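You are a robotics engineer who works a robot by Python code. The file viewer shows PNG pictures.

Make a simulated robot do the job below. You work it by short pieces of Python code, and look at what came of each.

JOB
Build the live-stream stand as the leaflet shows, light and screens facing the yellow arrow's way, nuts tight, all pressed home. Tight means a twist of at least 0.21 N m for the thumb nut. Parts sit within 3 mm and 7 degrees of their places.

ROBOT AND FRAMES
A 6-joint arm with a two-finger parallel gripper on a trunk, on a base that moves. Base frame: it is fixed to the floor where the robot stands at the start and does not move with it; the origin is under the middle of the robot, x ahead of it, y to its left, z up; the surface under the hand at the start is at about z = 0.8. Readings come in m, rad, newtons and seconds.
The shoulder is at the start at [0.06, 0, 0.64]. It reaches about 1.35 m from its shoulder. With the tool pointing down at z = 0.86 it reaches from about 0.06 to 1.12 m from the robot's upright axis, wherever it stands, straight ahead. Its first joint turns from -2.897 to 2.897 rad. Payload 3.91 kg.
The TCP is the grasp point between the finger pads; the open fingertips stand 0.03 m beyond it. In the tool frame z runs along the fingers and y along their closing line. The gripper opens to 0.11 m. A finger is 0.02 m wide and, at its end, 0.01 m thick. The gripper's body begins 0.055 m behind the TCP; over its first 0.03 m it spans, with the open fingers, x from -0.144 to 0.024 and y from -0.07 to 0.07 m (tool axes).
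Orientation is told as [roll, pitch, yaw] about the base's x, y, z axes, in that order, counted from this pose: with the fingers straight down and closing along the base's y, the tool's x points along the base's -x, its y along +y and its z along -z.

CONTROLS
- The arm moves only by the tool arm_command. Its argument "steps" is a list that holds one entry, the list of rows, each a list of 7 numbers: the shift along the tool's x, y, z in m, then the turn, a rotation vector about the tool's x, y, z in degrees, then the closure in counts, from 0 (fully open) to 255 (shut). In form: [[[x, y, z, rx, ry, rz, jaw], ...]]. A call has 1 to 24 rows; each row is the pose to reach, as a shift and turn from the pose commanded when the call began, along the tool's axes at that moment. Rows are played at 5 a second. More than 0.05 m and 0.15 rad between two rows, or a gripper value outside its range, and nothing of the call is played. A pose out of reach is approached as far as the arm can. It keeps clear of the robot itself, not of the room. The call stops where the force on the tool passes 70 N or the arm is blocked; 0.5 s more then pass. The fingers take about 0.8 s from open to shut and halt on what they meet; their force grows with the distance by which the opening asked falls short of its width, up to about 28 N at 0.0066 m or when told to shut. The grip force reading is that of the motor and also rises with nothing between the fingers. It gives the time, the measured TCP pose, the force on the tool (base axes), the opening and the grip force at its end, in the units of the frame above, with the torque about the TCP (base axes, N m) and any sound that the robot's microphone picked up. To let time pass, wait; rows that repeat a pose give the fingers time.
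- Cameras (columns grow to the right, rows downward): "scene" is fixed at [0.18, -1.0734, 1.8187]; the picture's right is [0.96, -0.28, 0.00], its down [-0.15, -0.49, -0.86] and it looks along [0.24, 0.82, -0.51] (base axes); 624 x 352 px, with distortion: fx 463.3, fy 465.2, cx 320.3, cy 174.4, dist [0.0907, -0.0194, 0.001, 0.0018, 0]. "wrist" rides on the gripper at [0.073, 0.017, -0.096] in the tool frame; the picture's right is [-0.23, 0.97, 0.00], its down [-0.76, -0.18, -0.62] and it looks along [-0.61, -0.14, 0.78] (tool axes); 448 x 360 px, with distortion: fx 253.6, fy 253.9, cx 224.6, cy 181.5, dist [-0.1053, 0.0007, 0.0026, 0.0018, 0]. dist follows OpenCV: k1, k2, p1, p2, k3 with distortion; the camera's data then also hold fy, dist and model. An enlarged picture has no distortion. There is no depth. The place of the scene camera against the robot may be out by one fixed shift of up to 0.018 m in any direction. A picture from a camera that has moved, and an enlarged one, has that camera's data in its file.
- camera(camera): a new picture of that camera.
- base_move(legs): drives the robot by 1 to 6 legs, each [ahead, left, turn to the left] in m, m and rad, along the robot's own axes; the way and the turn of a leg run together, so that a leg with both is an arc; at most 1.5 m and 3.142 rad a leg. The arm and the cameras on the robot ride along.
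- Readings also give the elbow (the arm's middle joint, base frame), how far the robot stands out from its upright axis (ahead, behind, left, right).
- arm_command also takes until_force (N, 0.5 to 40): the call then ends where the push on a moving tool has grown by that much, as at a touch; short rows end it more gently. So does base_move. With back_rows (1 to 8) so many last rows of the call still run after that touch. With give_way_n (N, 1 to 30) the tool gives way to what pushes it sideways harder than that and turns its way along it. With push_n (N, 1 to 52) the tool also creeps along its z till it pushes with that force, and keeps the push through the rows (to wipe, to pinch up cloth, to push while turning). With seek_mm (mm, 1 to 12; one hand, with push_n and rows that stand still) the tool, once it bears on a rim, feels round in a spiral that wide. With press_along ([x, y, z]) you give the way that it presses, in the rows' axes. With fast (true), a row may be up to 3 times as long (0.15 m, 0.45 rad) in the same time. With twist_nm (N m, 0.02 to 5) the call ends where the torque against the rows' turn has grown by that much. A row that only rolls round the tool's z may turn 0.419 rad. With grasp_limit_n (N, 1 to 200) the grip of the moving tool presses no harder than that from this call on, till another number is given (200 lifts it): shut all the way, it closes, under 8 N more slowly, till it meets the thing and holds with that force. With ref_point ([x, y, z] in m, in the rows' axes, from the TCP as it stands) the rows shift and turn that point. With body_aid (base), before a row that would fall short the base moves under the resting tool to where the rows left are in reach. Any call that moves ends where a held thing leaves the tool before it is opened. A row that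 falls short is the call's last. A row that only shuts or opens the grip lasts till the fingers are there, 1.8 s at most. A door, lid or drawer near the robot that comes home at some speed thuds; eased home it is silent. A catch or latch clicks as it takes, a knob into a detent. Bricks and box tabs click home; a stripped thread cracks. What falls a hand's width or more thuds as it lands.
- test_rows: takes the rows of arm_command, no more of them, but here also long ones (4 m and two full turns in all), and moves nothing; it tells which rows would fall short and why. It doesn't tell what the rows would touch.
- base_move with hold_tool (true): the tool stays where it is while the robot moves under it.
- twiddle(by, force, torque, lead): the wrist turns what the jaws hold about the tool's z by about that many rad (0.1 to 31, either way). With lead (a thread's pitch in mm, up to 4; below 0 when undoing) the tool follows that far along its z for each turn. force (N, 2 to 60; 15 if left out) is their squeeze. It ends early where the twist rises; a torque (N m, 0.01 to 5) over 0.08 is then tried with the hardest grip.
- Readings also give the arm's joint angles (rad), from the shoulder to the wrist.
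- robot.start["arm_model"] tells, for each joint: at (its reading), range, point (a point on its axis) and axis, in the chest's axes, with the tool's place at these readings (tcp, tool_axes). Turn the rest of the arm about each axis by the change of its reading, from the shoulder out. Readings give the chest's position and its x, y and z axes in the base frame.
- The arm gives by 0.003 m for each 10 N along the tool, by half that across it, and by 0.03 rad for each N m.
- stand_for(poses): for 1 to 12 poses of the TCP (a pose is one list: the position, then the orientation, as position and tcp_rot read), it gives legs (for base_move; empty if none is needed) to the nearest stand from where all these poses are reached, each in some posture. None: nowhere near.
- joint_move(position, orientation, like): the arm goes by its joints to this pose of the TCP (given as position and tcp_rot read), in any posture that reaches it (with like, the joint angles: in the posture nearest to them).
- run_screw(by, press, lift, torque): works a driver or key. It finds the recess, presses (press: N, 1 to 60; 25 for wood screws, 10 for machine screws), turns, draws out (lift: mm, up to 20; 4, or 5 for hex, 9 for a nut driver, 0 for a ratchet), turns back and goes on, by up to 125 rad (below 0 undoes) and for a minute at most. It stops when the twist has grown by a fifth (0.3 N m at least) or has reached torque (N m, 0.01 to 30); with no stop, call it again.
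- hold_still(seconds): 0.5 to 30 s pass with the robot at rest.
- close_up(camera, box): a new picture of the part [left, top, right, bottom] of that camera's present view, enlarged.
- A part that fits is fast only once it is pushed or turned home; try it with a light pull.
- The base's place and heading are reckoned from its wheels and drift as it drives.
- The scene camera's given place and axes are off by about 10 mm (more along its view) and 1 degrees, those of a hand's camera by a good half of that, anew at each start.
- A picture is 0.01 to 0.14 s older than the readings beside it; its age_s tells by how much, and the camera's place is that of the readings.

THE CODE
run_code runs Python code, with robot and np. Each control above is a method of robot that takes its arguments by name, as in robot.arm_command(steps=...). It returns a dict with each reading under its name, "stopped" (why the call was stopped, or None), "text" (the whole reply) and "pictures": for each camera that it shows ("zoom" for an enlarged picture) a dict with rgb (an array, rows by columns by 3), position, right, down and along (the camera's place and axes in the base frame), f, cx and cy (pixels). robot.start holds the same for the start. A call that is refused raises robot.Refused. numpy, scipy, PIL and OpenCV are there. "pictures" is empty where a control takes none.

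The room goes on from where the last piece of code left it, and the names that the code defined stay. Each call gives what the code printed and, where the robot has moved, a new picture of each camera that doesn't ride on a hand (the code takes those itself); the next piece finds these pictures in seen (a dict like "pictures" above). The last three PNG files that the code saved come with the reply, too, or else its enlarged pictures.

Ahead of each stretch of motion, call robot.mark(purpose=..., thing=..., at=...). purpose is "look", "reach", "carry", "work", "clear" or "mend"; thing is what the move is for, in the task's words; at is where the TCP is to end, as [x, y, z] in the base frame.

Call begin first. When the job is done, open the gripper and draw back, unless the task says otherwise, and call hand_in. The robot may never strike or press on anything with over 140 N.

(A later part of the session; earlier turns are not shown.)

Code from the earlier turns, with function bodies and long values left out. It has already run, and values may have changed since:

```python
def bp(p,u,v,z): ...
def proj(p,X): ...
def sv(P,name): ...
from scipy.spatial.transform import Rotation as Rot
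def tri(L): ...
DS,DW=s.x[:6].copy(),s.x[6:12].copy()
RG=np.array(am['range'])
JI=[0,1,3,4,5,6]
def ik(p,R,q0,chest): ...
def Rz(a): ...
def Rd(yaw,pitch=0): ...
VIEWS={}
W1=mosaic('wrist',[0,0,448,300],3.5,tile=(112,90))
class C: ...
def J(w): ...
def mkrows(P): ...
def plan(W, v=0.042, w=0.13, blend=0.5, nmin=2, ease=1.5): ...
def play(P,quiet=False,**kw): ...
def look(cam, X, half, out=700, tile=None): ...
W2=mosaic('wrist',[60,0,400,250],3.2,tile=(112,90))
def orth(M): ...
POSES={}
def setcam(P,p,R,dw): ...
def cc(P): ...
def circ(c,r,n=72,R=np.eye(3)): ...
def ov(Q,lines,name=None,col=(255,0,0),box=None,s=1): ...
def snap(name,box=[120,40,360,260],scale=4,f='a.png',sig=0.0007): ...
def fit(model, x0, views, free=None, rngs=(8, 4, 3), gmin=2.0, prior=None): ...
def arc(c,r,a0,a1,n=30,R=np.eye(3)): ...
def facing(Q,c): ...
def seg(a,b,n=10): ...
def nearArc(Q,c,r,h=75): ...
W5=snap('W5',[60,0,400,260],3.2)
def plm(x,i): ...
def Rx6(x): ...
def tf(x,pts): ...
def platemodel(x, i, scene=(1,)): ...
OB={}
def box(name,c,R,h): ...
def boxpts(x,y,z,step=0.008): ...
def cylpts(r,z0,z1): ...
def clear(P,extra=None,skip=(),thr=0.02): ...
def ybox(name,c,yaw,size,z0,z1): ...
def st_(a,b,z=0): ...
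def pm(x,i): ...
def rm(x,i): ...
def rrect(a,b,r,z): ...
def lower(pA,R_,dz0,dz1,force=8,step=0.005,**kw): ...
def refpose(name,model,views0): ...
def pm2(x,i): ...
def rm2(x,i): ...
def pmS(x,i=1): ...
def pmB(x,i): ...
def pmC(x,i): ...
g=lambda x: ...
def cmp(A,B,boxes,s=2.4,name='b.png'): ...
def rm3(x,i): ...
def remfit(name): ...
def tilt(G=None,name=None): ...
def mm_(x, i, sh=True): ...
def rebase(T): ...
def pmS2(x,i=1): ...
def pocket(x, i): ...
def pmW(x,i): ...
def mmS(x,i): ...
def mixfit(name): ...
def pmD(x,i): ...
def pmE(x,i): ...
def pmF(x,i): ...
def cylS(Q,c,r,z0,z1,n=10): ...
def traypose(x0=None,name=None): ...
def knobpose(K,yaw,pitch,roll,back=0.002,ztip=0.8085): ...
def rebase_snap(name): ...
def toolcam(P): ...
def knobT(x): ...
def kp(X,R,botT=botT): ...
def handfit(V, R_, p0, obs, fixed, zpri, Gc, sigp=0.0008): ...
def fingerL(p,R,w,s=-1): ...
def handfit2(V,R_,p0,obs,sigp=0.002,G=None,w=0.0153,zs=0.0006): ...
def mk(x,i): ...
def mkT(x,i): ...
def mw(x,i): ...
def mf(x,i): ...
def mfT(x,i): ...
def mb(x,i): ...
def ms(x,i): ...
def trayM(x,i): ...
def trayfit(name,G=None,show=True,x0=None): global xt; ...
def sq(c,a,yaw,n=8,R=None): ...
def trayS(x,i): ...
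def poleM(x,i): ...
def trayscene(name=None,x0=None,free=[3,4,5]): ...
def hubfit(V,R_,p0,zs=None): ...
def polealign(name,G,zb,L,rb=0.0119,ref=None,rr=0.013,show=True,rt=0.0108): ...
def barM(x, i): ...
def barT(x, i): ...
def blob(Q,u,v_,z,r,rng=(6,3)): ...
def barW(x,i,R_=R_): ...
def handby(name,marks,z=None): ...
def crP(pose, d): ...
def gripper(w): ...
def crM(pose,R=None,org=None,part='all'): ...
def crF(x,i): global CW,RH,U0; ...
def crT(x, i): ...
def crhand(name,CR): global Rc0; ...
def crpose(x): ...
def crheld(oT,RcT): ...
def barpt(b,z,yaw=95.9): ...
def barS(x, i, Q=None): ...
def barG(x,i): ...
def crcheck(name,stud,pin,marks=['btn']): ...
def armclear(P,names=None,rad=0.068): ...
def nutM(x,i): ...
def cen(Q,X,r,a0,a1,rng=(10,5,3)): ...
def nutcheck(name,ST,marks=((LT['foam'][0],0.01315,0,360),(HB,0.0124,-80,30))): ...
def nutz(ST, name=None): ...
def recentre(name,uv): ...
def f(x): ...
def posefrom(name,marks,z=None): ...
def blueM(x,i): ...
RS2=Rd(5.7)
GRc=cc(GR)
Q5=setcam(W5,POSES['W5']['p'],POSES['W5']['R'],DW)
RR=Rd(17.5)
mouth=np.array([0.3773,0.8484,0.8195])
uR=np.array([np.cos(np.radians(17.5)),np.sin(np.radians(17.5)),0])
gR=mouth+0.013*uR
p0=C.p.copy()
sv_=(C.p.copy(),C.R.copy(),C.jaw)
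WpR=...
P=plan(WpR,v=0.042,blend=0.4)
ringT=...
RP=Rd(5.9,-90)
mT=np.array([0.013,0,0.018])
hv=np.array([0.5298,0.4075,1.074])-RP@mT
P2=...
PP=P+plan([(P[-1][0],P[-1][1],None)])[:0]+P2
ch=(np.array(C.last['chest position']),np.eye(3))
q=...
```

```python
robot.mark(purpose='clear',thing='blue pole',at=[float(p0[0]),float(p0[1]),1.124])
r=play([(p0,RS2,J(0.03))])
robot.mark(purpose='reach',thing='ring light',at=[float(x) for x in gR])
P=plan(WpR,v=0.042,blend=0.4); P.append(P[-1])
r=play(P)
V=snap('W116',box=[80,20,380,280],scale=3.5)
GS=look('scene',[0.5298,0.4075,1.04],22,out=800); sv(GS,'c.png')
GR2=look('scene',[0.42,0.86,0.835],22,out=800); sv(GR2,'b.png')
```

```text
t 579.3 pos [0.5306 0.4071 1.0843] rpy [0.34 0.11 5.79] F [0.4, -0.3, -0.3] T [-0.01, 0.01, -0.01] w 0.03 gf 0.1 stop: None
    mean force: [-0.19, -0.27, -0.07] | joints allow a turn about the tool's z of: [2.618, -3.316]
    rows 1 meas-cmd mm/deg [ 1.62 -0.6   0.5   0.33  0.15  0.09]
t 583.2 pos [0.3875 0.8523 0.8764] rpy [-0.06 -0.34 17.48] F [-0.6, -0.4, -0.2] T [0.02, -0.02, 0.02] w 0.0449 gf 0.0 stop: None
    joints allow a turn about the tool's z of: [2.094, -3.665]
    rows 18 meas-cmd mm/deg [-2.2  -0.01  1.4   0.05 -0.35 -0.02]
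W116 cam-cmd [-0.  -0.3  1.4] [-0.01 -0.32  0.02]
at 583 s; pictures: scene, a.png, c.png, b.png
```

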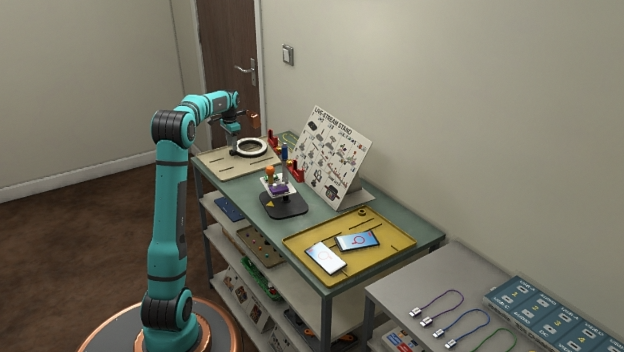

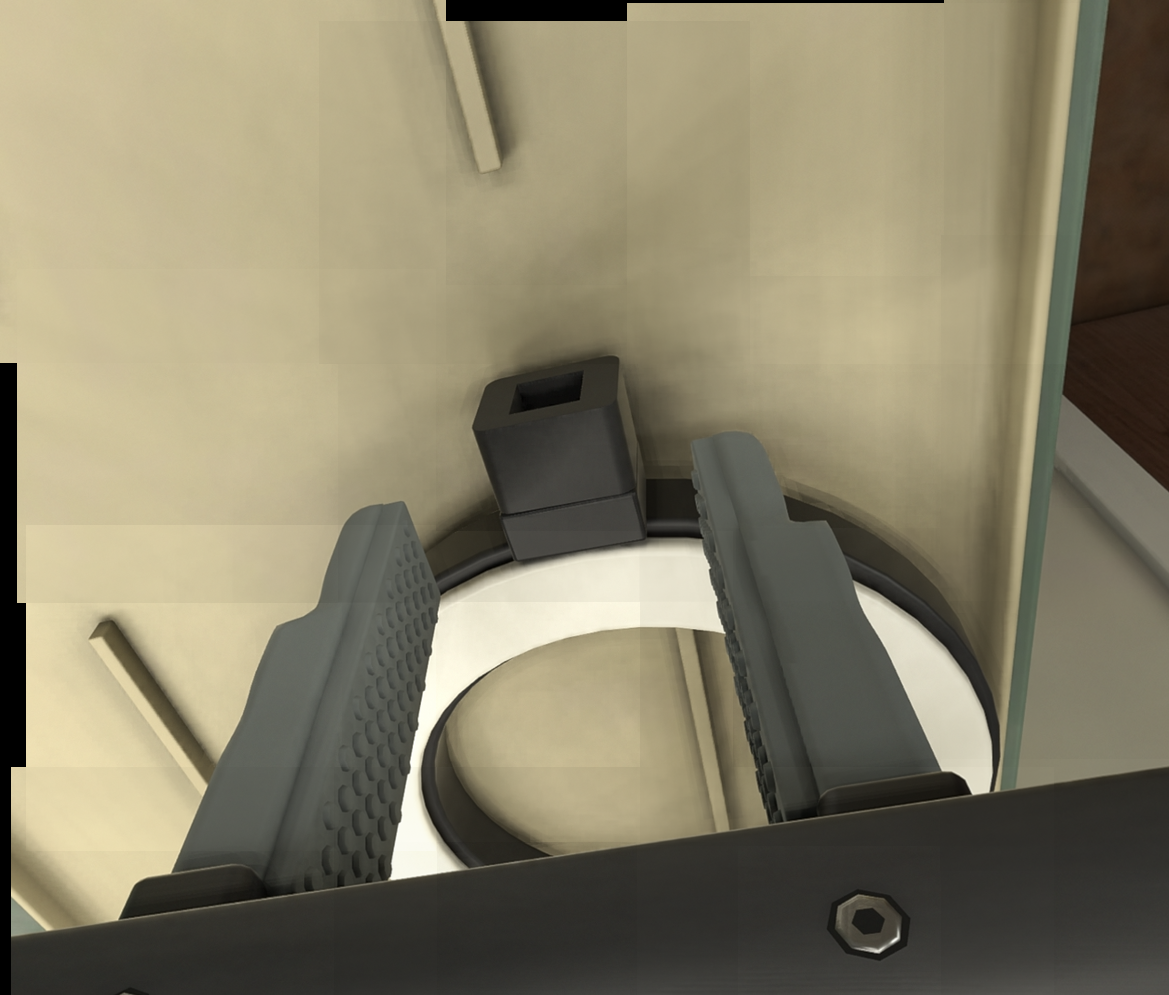

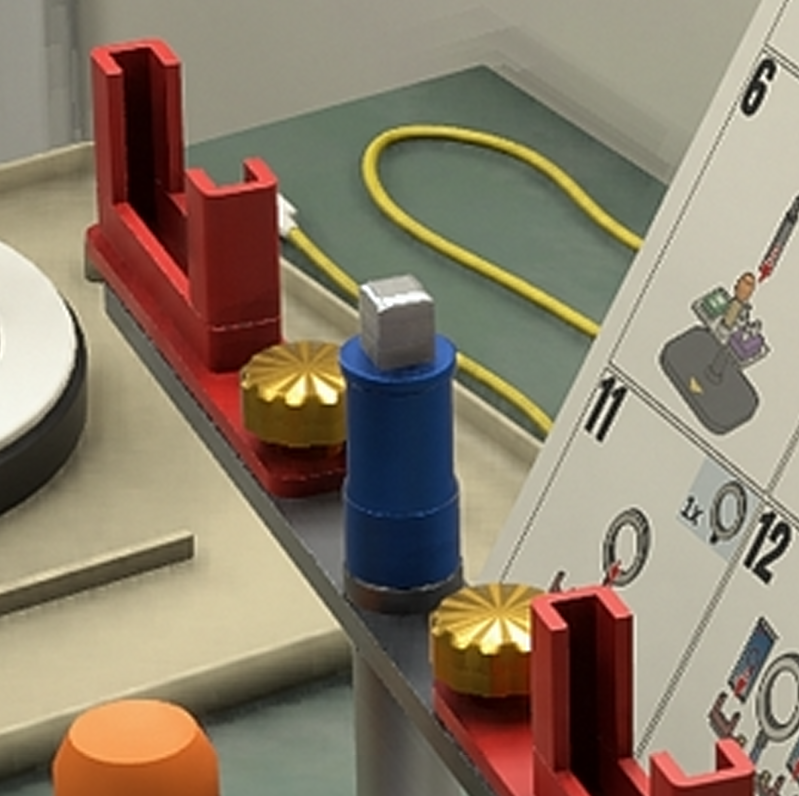

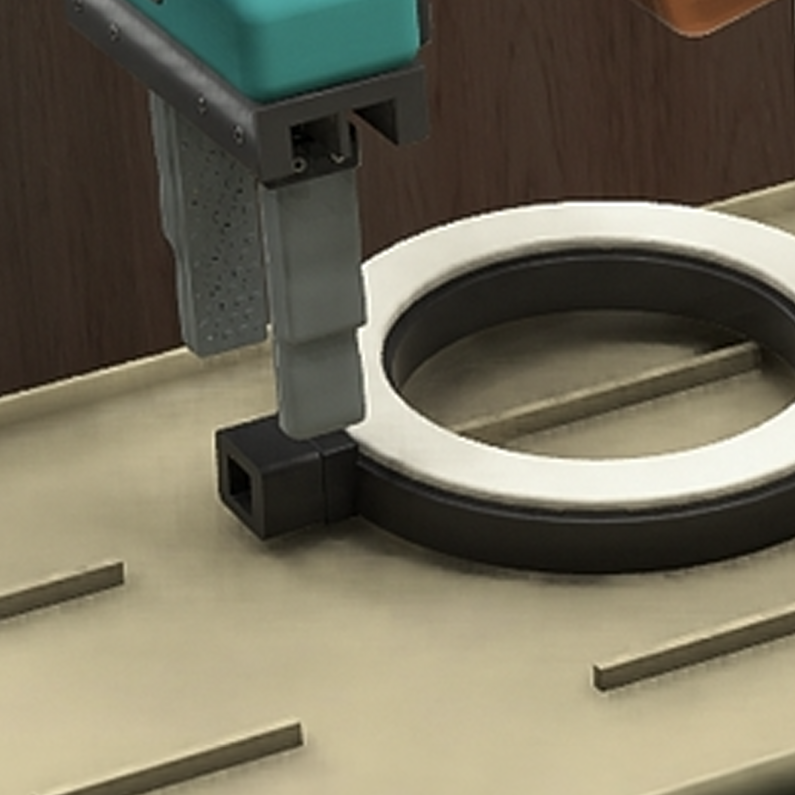

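```python
v=POSES['W116']; Q=setcam(VIEWS['W116'],v['p'],v['R'],DW); print(v['p'])
# x: mouth xyz, rotvec(3) , a, t, h, L, D, ro, ri, hw
def ringF(x,Rb): return np.array(x[:3]),Rot.from_rotvec(x[3:6]).as_matrix()@Rb
def ringL(x,Rb):
    m,Rr=ringF(x,Rb); a,t,h,L,D,ro,ri,hw=x[6:14]; T=lambda l:np.array(l)@Rr.T+m
    k=0.003
    d=dict(mt=seg([0,-a/2+k,t/2],[0,a/2-k,t/2],8),mb=seg([0,-a/2+k,-t/2],[0,a/2-k,-t/2],8),ml=seg([0,a/2,-t/2+k],[0,a/2,t/2-k],6),mr=seg([0,-a/2,-t/2+k],[0,-a/2,t/2-k],6),
      ht=seg([0,-h/2+.001,h/2],[0,h/2-.001,h/2],5),hb=seg([0,-h/2+.001,-h/2],[0,h/2-.001,-h/2],5),hl=seg([0,h/2,-h/2+.001],[0,h/2,h/2-.001],4),hr=seg([0,-h/2,-h/2+.001],[0,-h/2,h/2-.001],4),
      tr=seg([0.001,-a/2+.0004,t/2-.0004],[0.016,-a/2+.0004,t/2-.0004],8),tl=seg([0.001,a/2-.0004,t/2-.0004],[0.016,a/2-.0004,t/2-.0004],8),br=seg([0.001,-a/2+.0004,-t/2+.0004],[0.016,-a/2+.0004,-t/2+.0004],8),bl=seg([0.001,a/2-.0004,-t/2+.0004],[0.016,a/2-.0004,-t/2+.0004],8),
      end=seg([L,-a/2+k,t/2],[L,a/2-k,t/2],8),ro=circ([D,0,hw],ro,72),ri=circ([D,0,hw],ri,72))
    return {n:T(l) for n,l in d.items()}
Rb0=Rz(np.radians(17.5))
x0=np.r_[0.3773,0.8484,0.8195,0,0,0,0.025,0.024,0.0127,0.027,0.102,0.073,0.053,0.012]
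ov(Q,list(ringL(x0,Rb0).values()),'a.png',box=[380,300,800,720],s=2.2); ov(GRc,list(ringL(x0,Rb0).values()),'b.png',box=[180,280,900,680],s=1.5)
```

```text
[0.3886 0.8522 0.8764]
at 583 s; pictures: a.png, b.png
```

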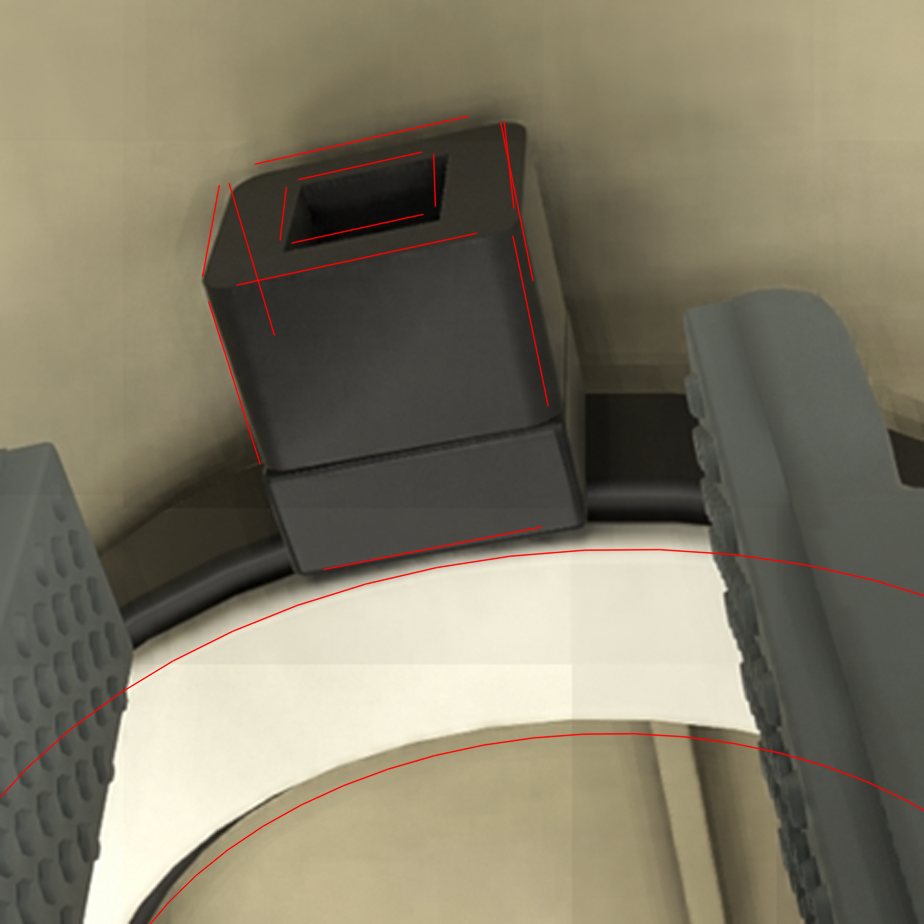

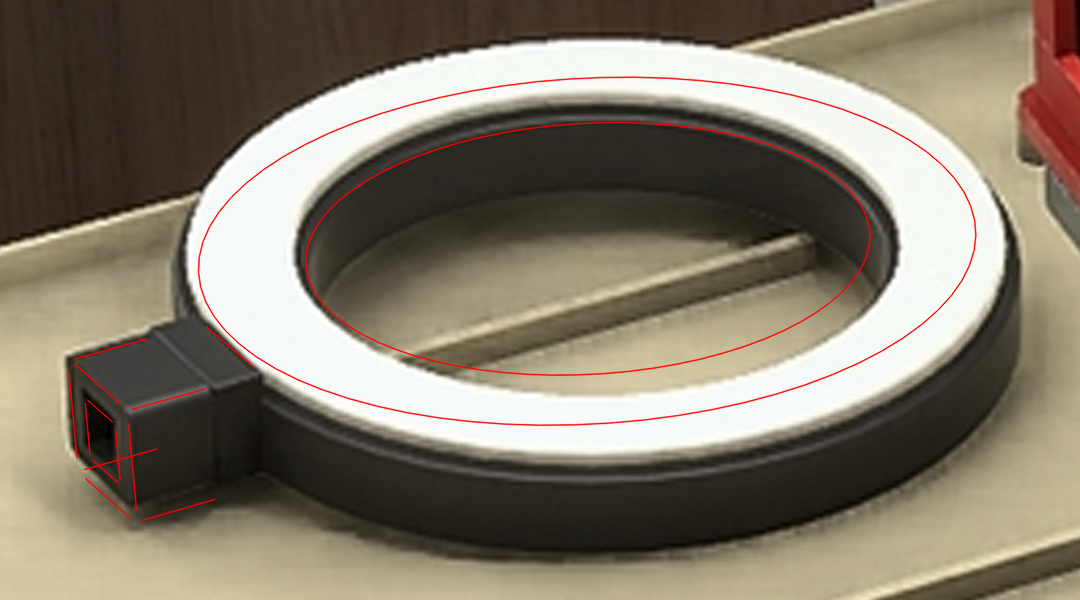

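```python
x=x0.copy(); x[3:6]=np.radians(4)*uR; x[11]=0.077; x[12]=0.056; x[10]=0.104; x[0:3]+=[0.0003,0.0005,0]
def ringVis(x,i):
    d=ringL(x,Rb0)
    if i==0: return [d[k] for k in('mt','mb','ml','mr','ht','hb','hl','hr','tr','bl')]+[d['ro'][30:42],d['ri'][29:44]]
    if i==1: return [d[k] for k in('mb','ml','tl','br')]+[d['ro'][0:34],d['ro'][40:],d['ri'][38:70]]
    if i==2: return [d[k] for k in('mb','tr','bl')]
def pri(x): return [(x[6]-x[7])/0.0005]
x,e,n=fit(ringVis,x,[Q,GRc],free=[0,1,2,3,4,5,10,11,12],rngs=(14,8,5)); print(np.round(x,4),e)
x,e,n=fit(ringVis,x,[Q,GRc],free=[0,1,2,3,4,5,6,7,8,10,11,12,13],rngs=(5,3,3),prior=pri); print(np.round(x,4),e)
m,Rr=ringF(x,Rb0); print(m,np.degrees(Rot.from_matrix(Rr).as_euler('xyz')))
ov(Q,list(ringL(x,Rb0).values()),'a.png',box=[380,300,800,720],s=2.2); ov(GRc,list(ringL(x,Rb0).values()),'b.png',box=[180,280,900,680],s=1.5); ov(Q5,list(ringL(x,Rb0).values()),'c.png',box=[700,0,1265,520],s=1.5)
xRg=x.copy()
```

```text
[0.3772 0.8493 0.8198 0.0765 0.0263 0.0099 0.025  0.024  0.0127 0.027  0.1043 0.0768 0.0569 0.012 ] 0.8949382409987556
[0.3771 0.8493 0.8208 0.0756 0.0245 0.0194 0.0257 0.0213 0.0127 0.027  0.1048 0.0769 0.0572 0.0101] 0.4805898341706172
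[0.3771 0.8493 0.8208] [ 4.5524 -0.0092 18.6128]
at 583 s; pictures: a.png, b.png, c.png
```

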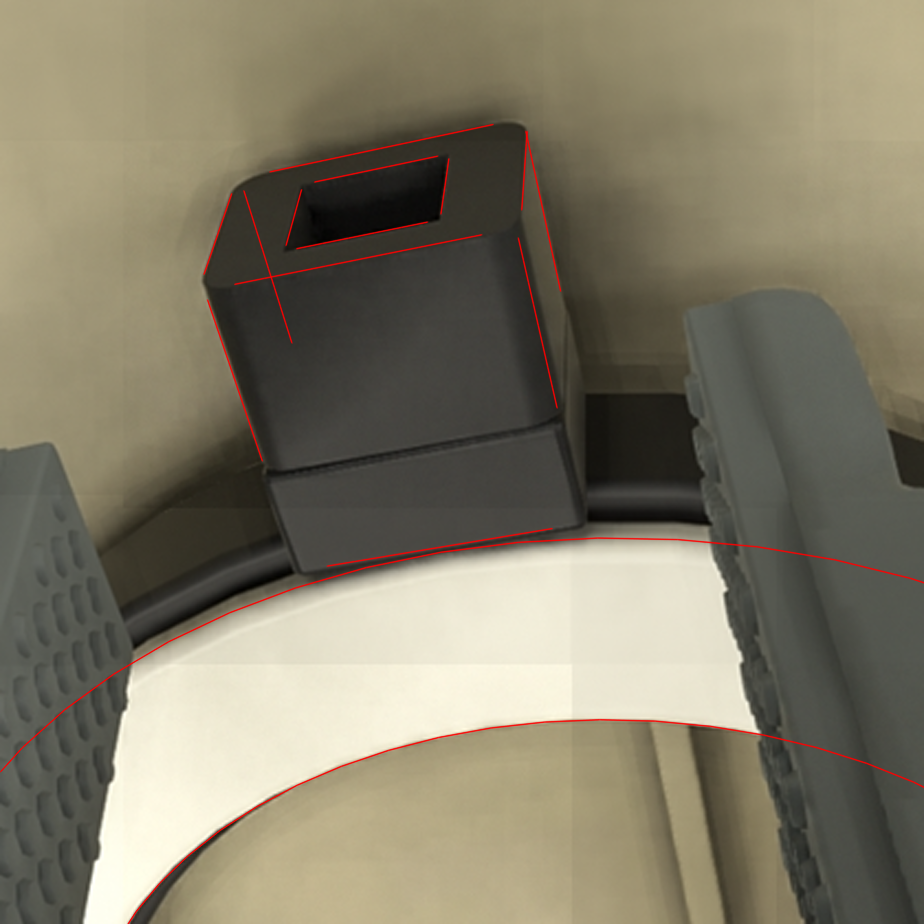

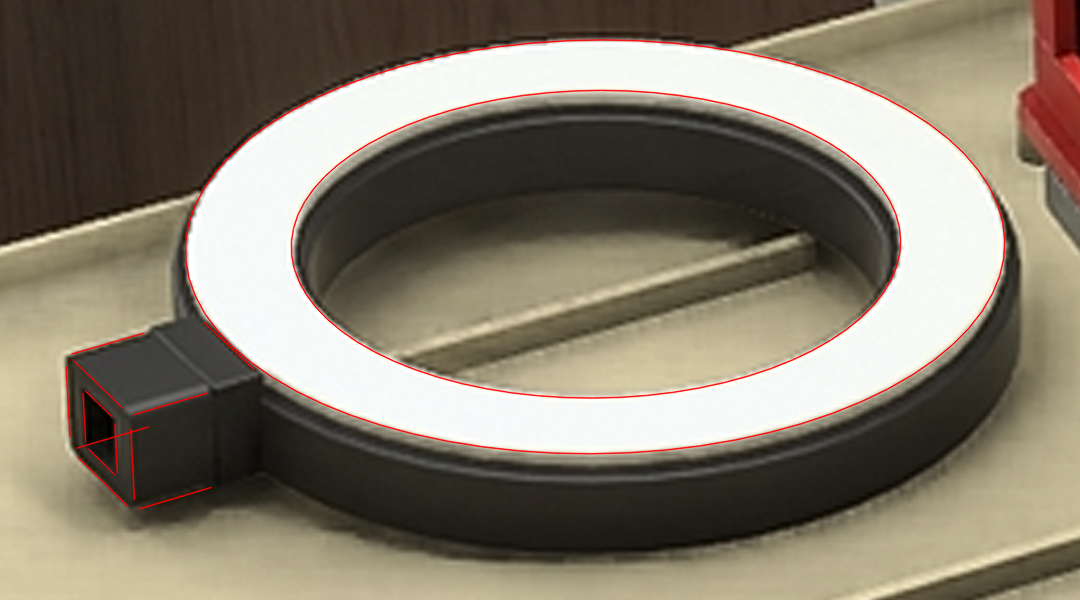

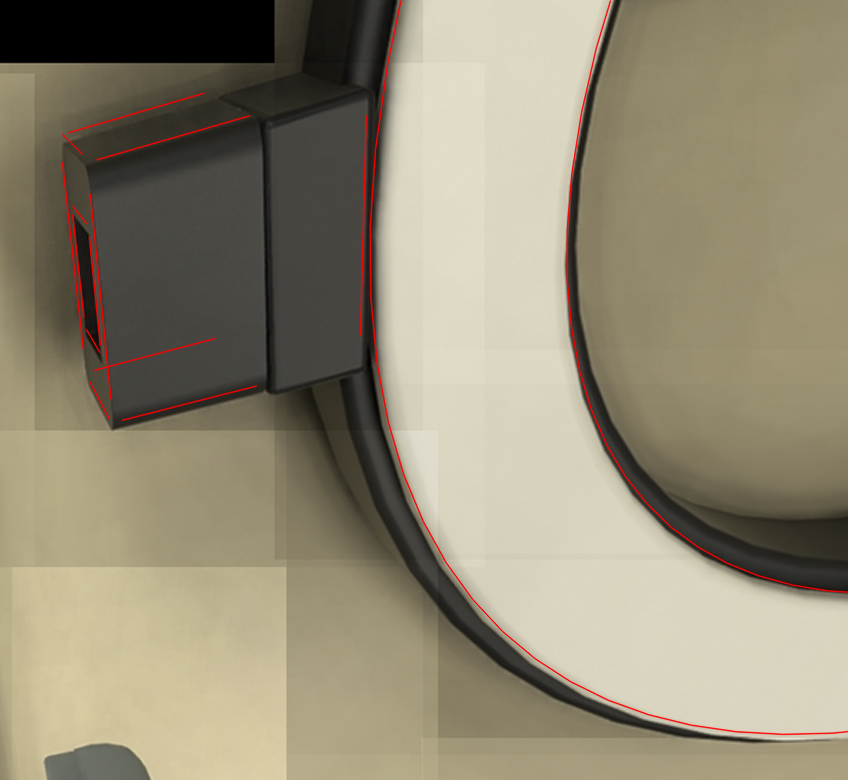

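```python
m,Rr=ringF(xRg,Rb0); RG_=orth(Rr@Rd(0)); mT=np.array([0.0125,-0.0002,0.0185])
gR=m-RG_@mT; print(gR, v['p'], C.p)
cmd=gR+np.array([0.0004,0,-0.0004])
P=plan([(cmd-RG_[:,2]*0.024,RG_,J(0.04)),(cmd,RG_,J(0.036))],v=0.008,w=0.04,ease=1.0,blend=0.3); P.append(P[-1])
clear(P,skip=('ring',))
r=play(P)
V=snap('W117',box=[80,20,380,280],scale=3.5,f=None)
v=POSES['W117']; Q=setcam(V,v['p'],v['R'],DW)
def ringVis2(x,i):
    d=ringL(x,Rb0); return [d[k] for k in('mt','mb','ml','mr','ht','hb','hl','hr')]
x,e,n=fit(ringVis2,xRg,[Q],free=[0,1],rngs=(12,6,3)); print(x[:3],e,'mouth in tool',v['R'].T@(x[:3]-v['p']),np.degrees(Rot.from_matrix(v['R'].T@RG_).as_rotvec()))
ov(Q,list(ringL(x,Rb0).values()),'a.png',box=[300,300,900,850],s=1.7)
```

```text
[0.3893 0.852  0.8393] [0.3886 0.8522 0.8764] [0.3897 0.8523 0.875 ]
rows 8 clear: {'fingers-table': (3, 6)}
   end q [-1.11  0.34  1.58  0.06  1.17  0.76] max step 0.04 err 0.0000 margin 0.73
t 585.0 pos [0.3893 0.8515 0.8393] rpy [ 4.76 -0.17 18.68] F [0.2, 1.7, 0.0] T [-0.03, -0.01, 0.0] w 0.036 gf 0.0 stop: None
    joints allow a turn about the tool's z of: [2.269, -3.665]
    rows 8 meas-cmd mm/deg [-0.43 -0.54  0.39  0.24 -0.09  0.07]
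W117 cam-cmd [ 0.2 -0.3  1. ] [ 0.23 -0.08 -0.01]
[0.3774 0.849  0.8208] 0.326498358791084 mouth in tool [ 0.0125 -0.0002  0.0188] [0.1976 0.1531 0.0417]
at 585 s; pictures: scene, a.png
```

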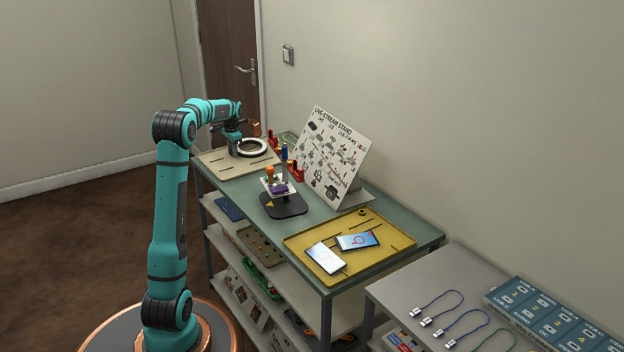

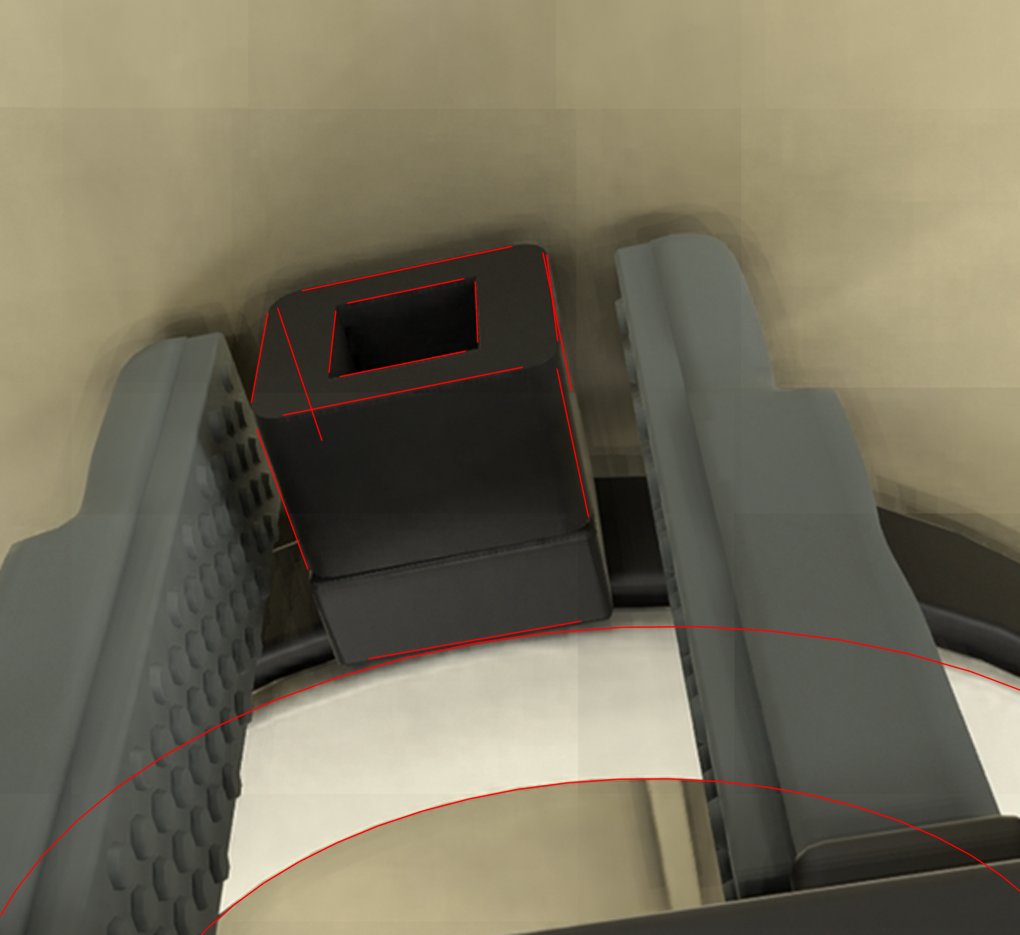

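```python
p0=C.p.copy()
r=play([(p0,RG_,255)],grasp_limit_n=200)
V=snap('W118',box=[80,20,380,280],scale=3.5,f=None)
robot.mark(purpose='carry',thing='ring light',at=[0.512,0.406,1.063])
P=plan([(p0+[0,0,0.02],Rd(18.3,-5),255)],v=0.006,w=0.035,ease=1.5); P.append(P[-1])
r=play(P)
V=snap('W119',box=[80,20,380,280],scale=3.5,f=None)
Qt=toolcam(V)
# ring model in the tool frame
RbT=Rd(0).T
xT0=np.r_[0.0125,-0.0002,0.0188,0,0,0,xRg[6:]]
ov(Qt,list(ringL(xT0,RbT).values()),'a.png',box=[300,300,900,850],s=1.7)
G=look('scene',[0.46,0.865,0.85],32,out=900); p_,R_=POSES['W119']['p'],POSES['W119']['R']
ov(cc(G),[l@R_.T+p_ for l in ringL(xT0,RbT).values()],'b.png')
```

```text
t 585.5 pos [0.3891 0.8516 0.8392] rpy [ 4.64 -0.17 18.68] F [1.8, -0.3, 0.4] T [0.0, -0.06, -0.04] w 0.0257 gf 27.8 stop: None
    mean force: [0.66, 0.22, 0.84] | joints allow a turn about the tool's z of: [2.269, -3.665]
    rows 1 meas-cmd mm/deg [-0.63 -0.44  0.29  0.14 -0.13  0.07]
W118 cam-cmd [-0.  -0.1  0.9] [ 0.16 -0.07 -0.03]
t 586.9 pos [0.3876 0.8535 0.8604] rpy [ 0.06 -4.87 18.74] F [0.5, 0.2, -1.2] T [-0.03, 0.12, 0.02] w 0.0257 gf 27.8 stop: None
    joints allow a turn about the tool's z of: [2.094, -3.84]
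    rows 6 meas-cmd mm/deg [-2.13  1.46  1.49  0.01  0.14  0.44]
W119 cam-cmd [0.2 0.5 1.3] [-0.09  0.15  0.43]
at 587 s; pictures: scene, a.png, b.png
```

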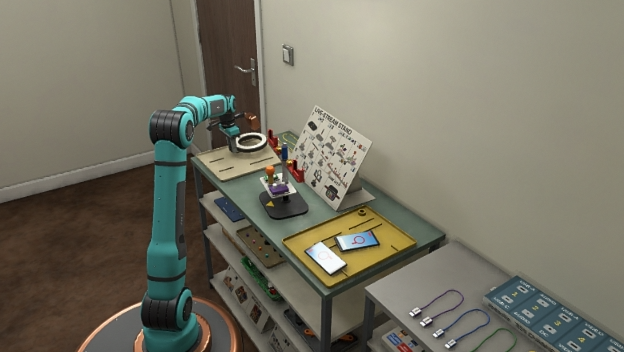

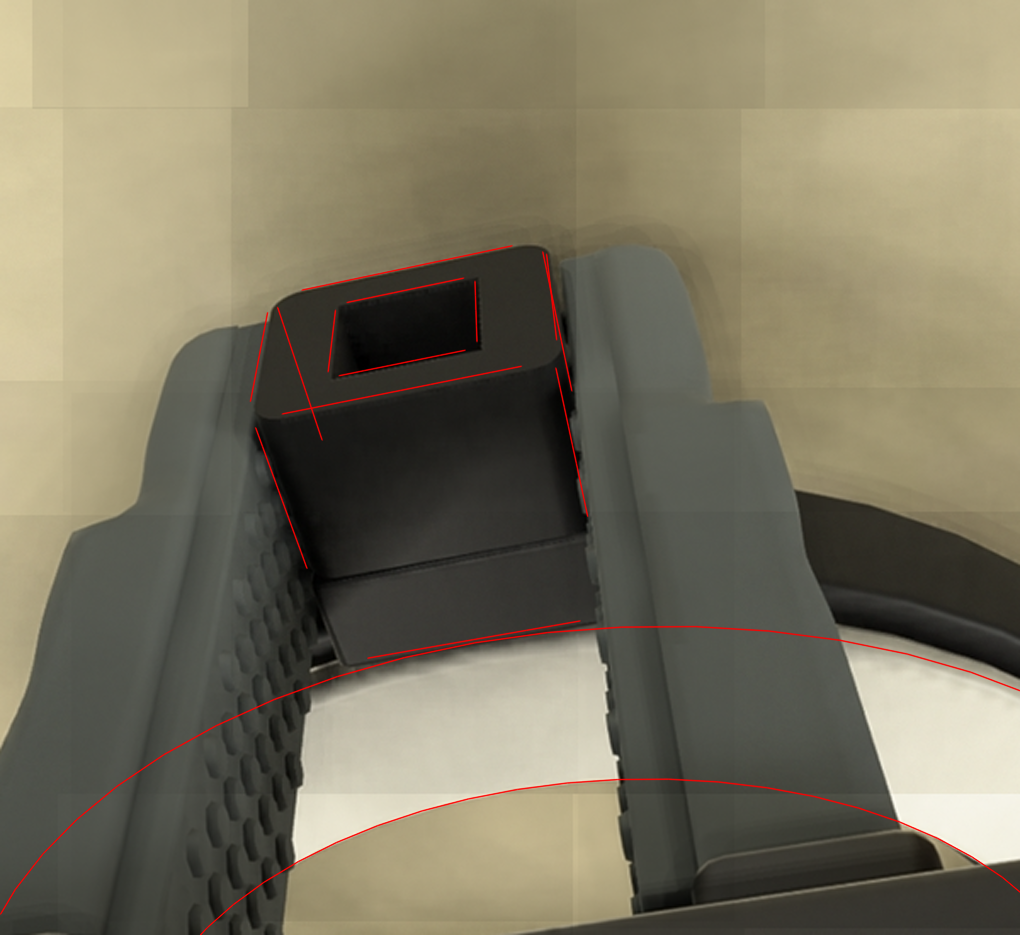

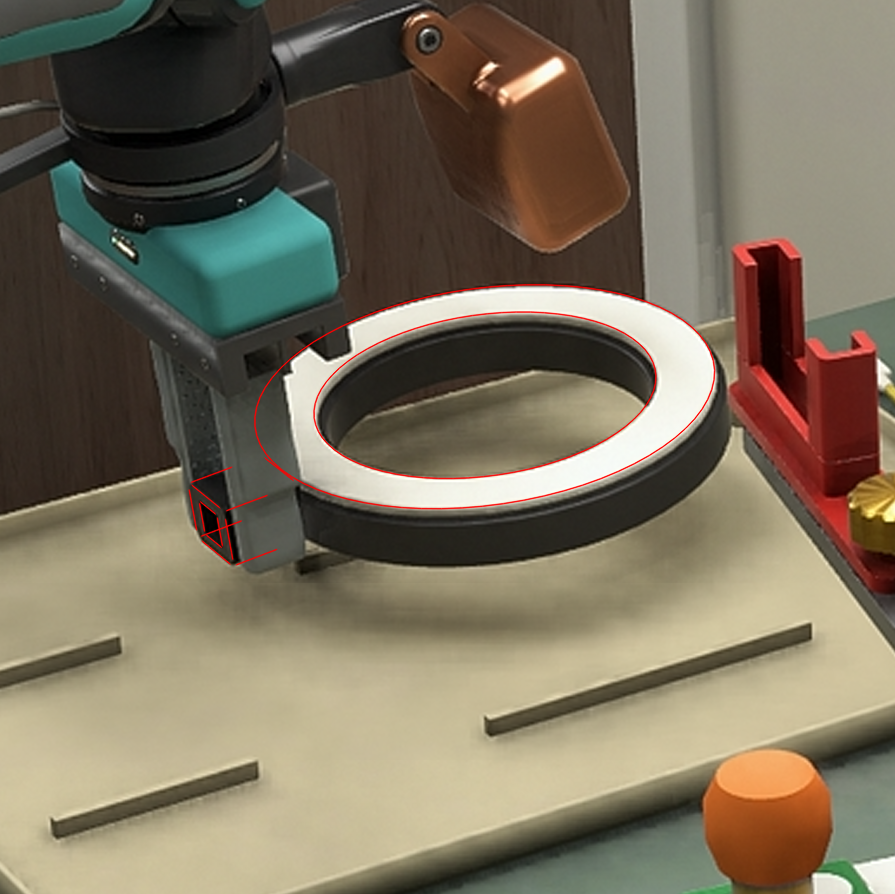

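```python
OB.pop('ring',None)
ringT=np.vstack([circ([-0.0923,0,z],r_,40) for z in (0.008,0.029) for r_ in (0.08,0.053)]+[boxpts((-0.014,0.0125),(-0.013,0.013),(0.008,0.0295),0.005)])
mT=np.array([0.0125,0.0,0.0188]); RP=Rd(5.9,-90); hv=np.array([0.5298,0.4075,1.075])-RP@mT; print(hv)
Wc=[([0.388,0.82,0.97],Rd(16,-30),None),([0.425,0.66,1.10],Rd(11,-64),None),([0.495,0.47,1.135],Rd(6.5,-87),None),(hv+[0,0.002,0.03],RP,None),(hv,RP,None)]
P=plan(Wc,v=0.036,w=0.11,blend=0.5,ease=2.0); P.append(P[-1])
clear(P,extra={'w':0.0257,'held':ringT},thr=0.04); armclear(P); print([np.round(p[0],3).tolist() for p in P])
print(robot.test_rows(steps=[mkrows(P[:24])])['text'][:400])
```

```text
[0.5111 0.4056 1.0875]
rows 22 clear: {'cam-mic': (28, 20), 'fingers-table': (31, 0), 'fingers-blue': (10, 20), 'held-table': (31, 0), 'held-blue': (8, 20)}
   end q [-0.74 -0.4   2.27 -1.95  0.7   2.04] max step 0.11 err 0.0000 margin 0.30
arm: {}
[[0.39, 0.85, 0.866], [0.389, 0.844, 0.886], [0.389, 0.836, 0.913], [0.388, 0.829, 0.94], [0.389, 0.818, 0.965], [0.393, 0.797, 0.988], [0.399, 0.771, 1.01], [0.405, 0.745, 1.031], [0.412, 0.718, 1.053], [0.418, 0.692, 1.074], [0.424, 0.665, 1.094], [0.434, 0.635, 1.104], [0.446, 0.603, 1.111], [0.458, 0.571, 1.116], [0.47, 0.539, 1.122], [0.481, 0.507, 1.128], [0.493, 0.475, 1.132], [0.502, 0.443, 1.127], [0.509, 0.416, 1.114], [0.511, 0.407, 1.095], [0.511, 0.406, 1.088], [0.511, 0.406, 1.088]]
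every row is in reach
at 587 s; pictures: scene
```

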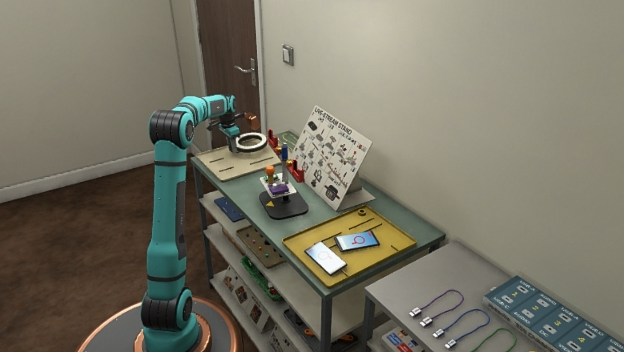

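```python
r=play(P)
V=snap('W120',box=[80,20,380,280],scale=3.5)
G=look('scene',[0.5298,0.4075,1.075],22,out=800); sv(G,'b.png')
G2=look('scene',[0.50,0.4075,1.11],60,out=900); sv(G2,'c.png')
```

```text
t 592.4 pos [0.5099 0.4047 1.0891] rpy [ 134.01  -89.61 -127.88] F [0.5, -0.5, -0.5] T [0.01, 0.02, 0.0] w 0.0257 gf 28.0 stop: None
    joints allow a turn about the tool's z of: [0.873, -5.061]
    rows 22 meas-cmd mm/deg [-1.2  -0.87  1.6   0.31 -0.24  0.23]
W120 cam-cmd [-0.4 -1.7  0.5] [ 0.32 -0.24  0.12]
at 592 s; pictures: scene, a.png, b.png, c.png
```

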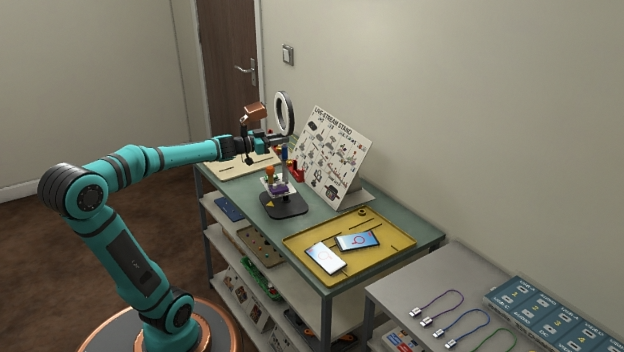

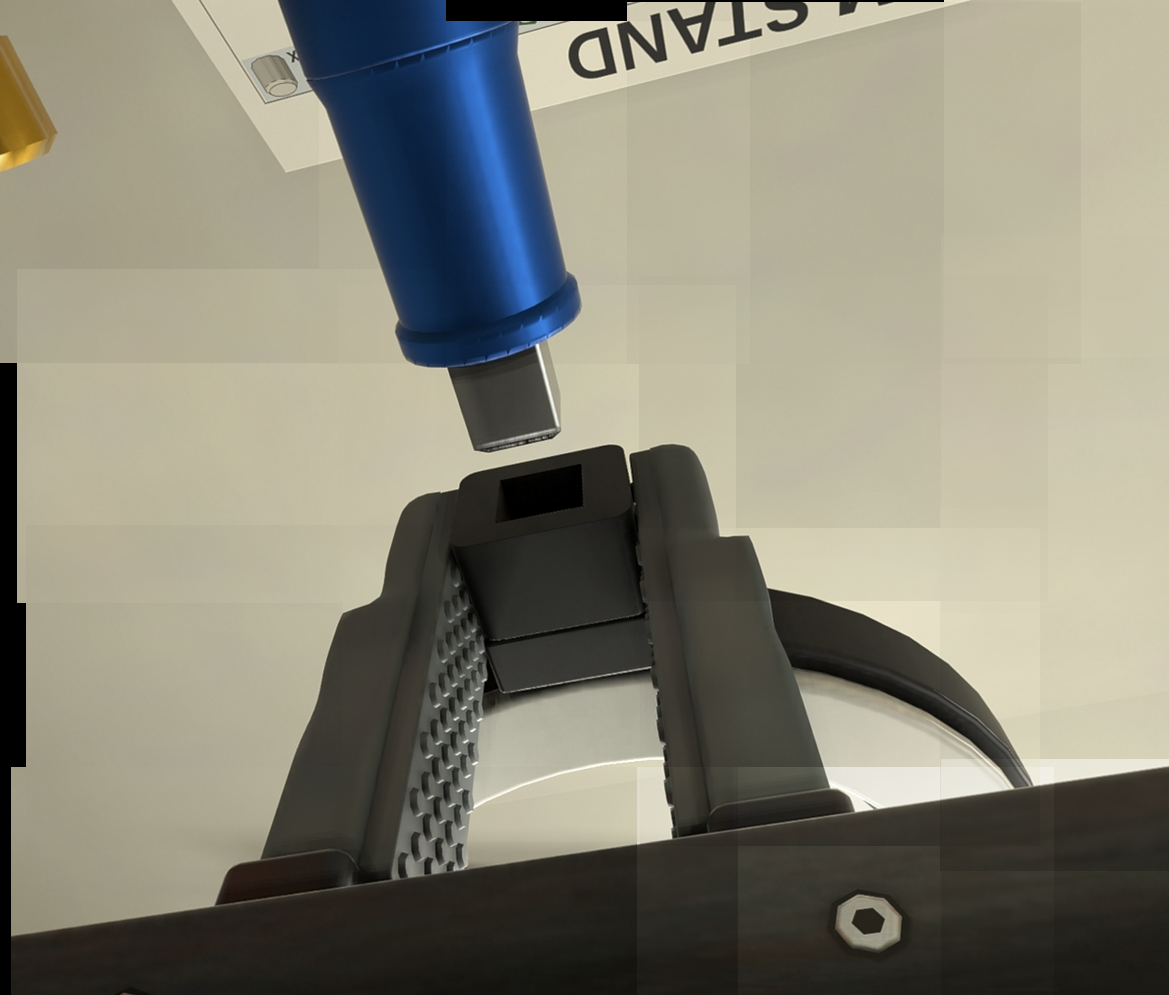

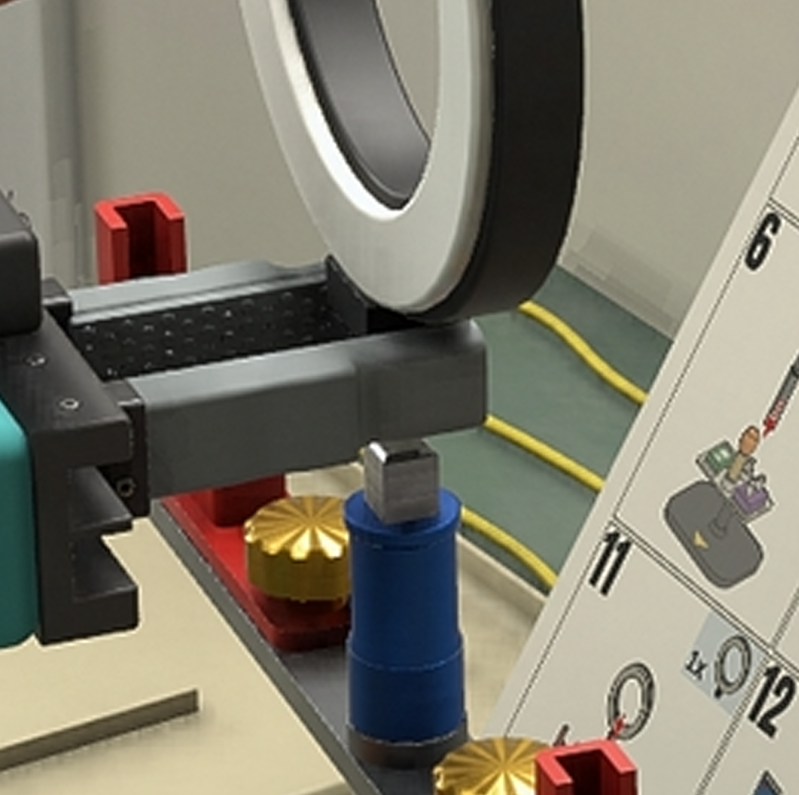

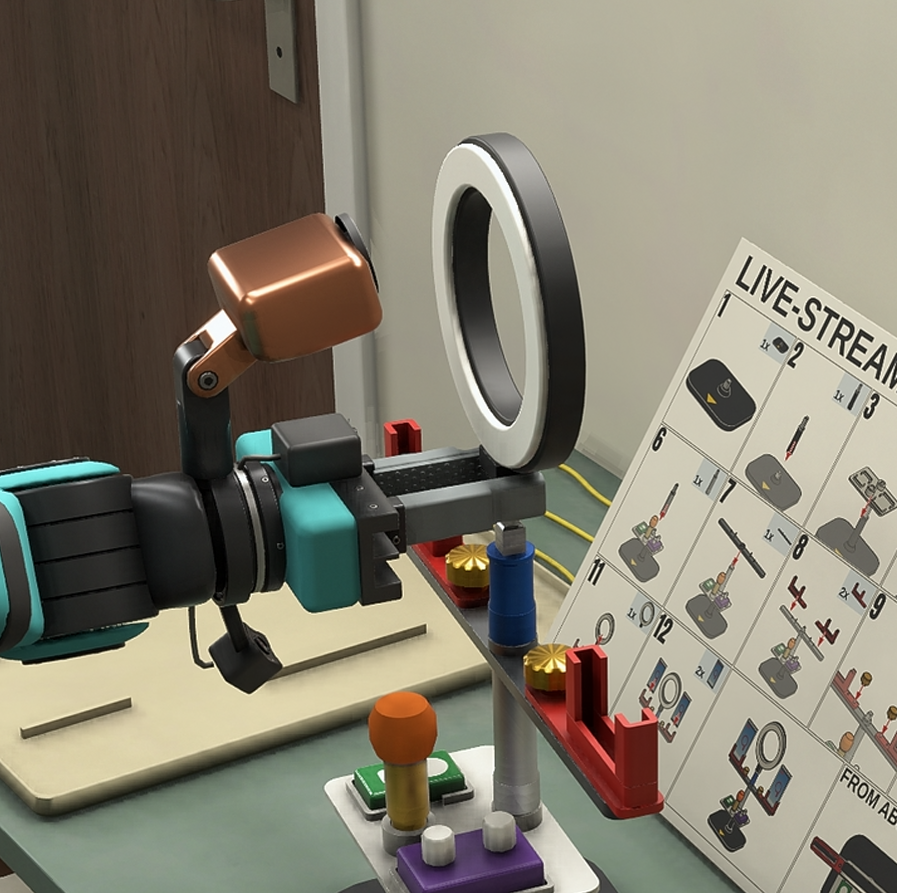

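```python
def sockT(V,x0):
    Qt=toolcam(V)
    def mdl(x,i):
        d=ringL(x,RbT); return [d[k] for k in('mt','mb','ht','hb','hl','hr')]
    x,e,n=fit(mdl,x0,[Qt],free=[0,1],rngs=(6,3)); return x,e
xT,e=sockT(V,xT0); print(xT[:3],e)
ZC=1.0505
def poleW(Q_,b,zc=ZC,wr=True):
    c=np.array([b[0],b[1],zc]); L=cylS(Q_,c,0.0108,zc-0.028,zc-0.008,8)
    Rs=Rz(np.radians(5.9))
    if wr:
        L+=[nearArc(Q_,c,0.012,70)]
        L+=[seg(c+Rs@[-0.0058,-0.0058,0.005],c+Rs@[-0.0058,-0.0058,0.012],4),seg(c+Rs@[0.0058,0.0058,0.008],c+Rs@[0.0058,0.0058,0.012],3)]
    else:
        a=facing(Q_,c); L+=[arc(c,0.012,a+60,a+130,8),arc(c,0.012,a-130,a-60,8)]
    return L
v=POSES['W120']; Q=setcam(V,v['p'],v['R'],DW); Gc=cc(G); G2c=cc(G2)
xs,e,n=fit(lambda x,i:poleW(Gc,x,x[2],False),[0.5298,0.4075,ZC],[Gc],free=[0,2],rngs=(5,3)); print('pole in scene',xs,e)
xw,e,n=fit(lambda x,i:poleW(Q,x,x[2]),[0.5298,0.4075,ZC],[Q],free=[0,1,2],rngs=(14,8,4,3)); print('pole in wrist',xw,e)
xw2,e,n=fit(lambda x,i:poleW(Q,x,x[2]),[0.5298,0.4075,ZC],[Q],free=[1,2],rngs=(14,8,4,3)); print('pole in wrist (x fixed)',xw2,e)
print('mouth',v['p']+v['R']@xT[:3])
RL=[l@v['R'].T+v['p'] for l in ringL(xT,RbT).values()]
ov(Q,poleW(Q,xw,xw[2])+RL,'a.png',box=[280,0,800,620],s=1.6)
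ov(Gc,poleW(Gc,xs,xs[2],False)+RL+fingerL(v['p'],v['R'],0.0257),'b.png',box=[150,0,700,700],s=1.5)
ov(G2c,RL,'c.png',box=[380,100,640,620],s=2)
```

```text
[0.0123 0.     0.0188] 0.21739704413568717
pole in scene [0.5297 0.4075 1.0501] 0.5326213864640917
pole in wrist [0.5275 0.4064 1.0509] 0.44903764995723544
pole in wrist (x fixed) [0.5298 0.4061 1.0518] 0.2541169365750833
mouth [0.5291 0.4064 1.0764]
at 592 s; pictures: a.png, b.png, c.png
```

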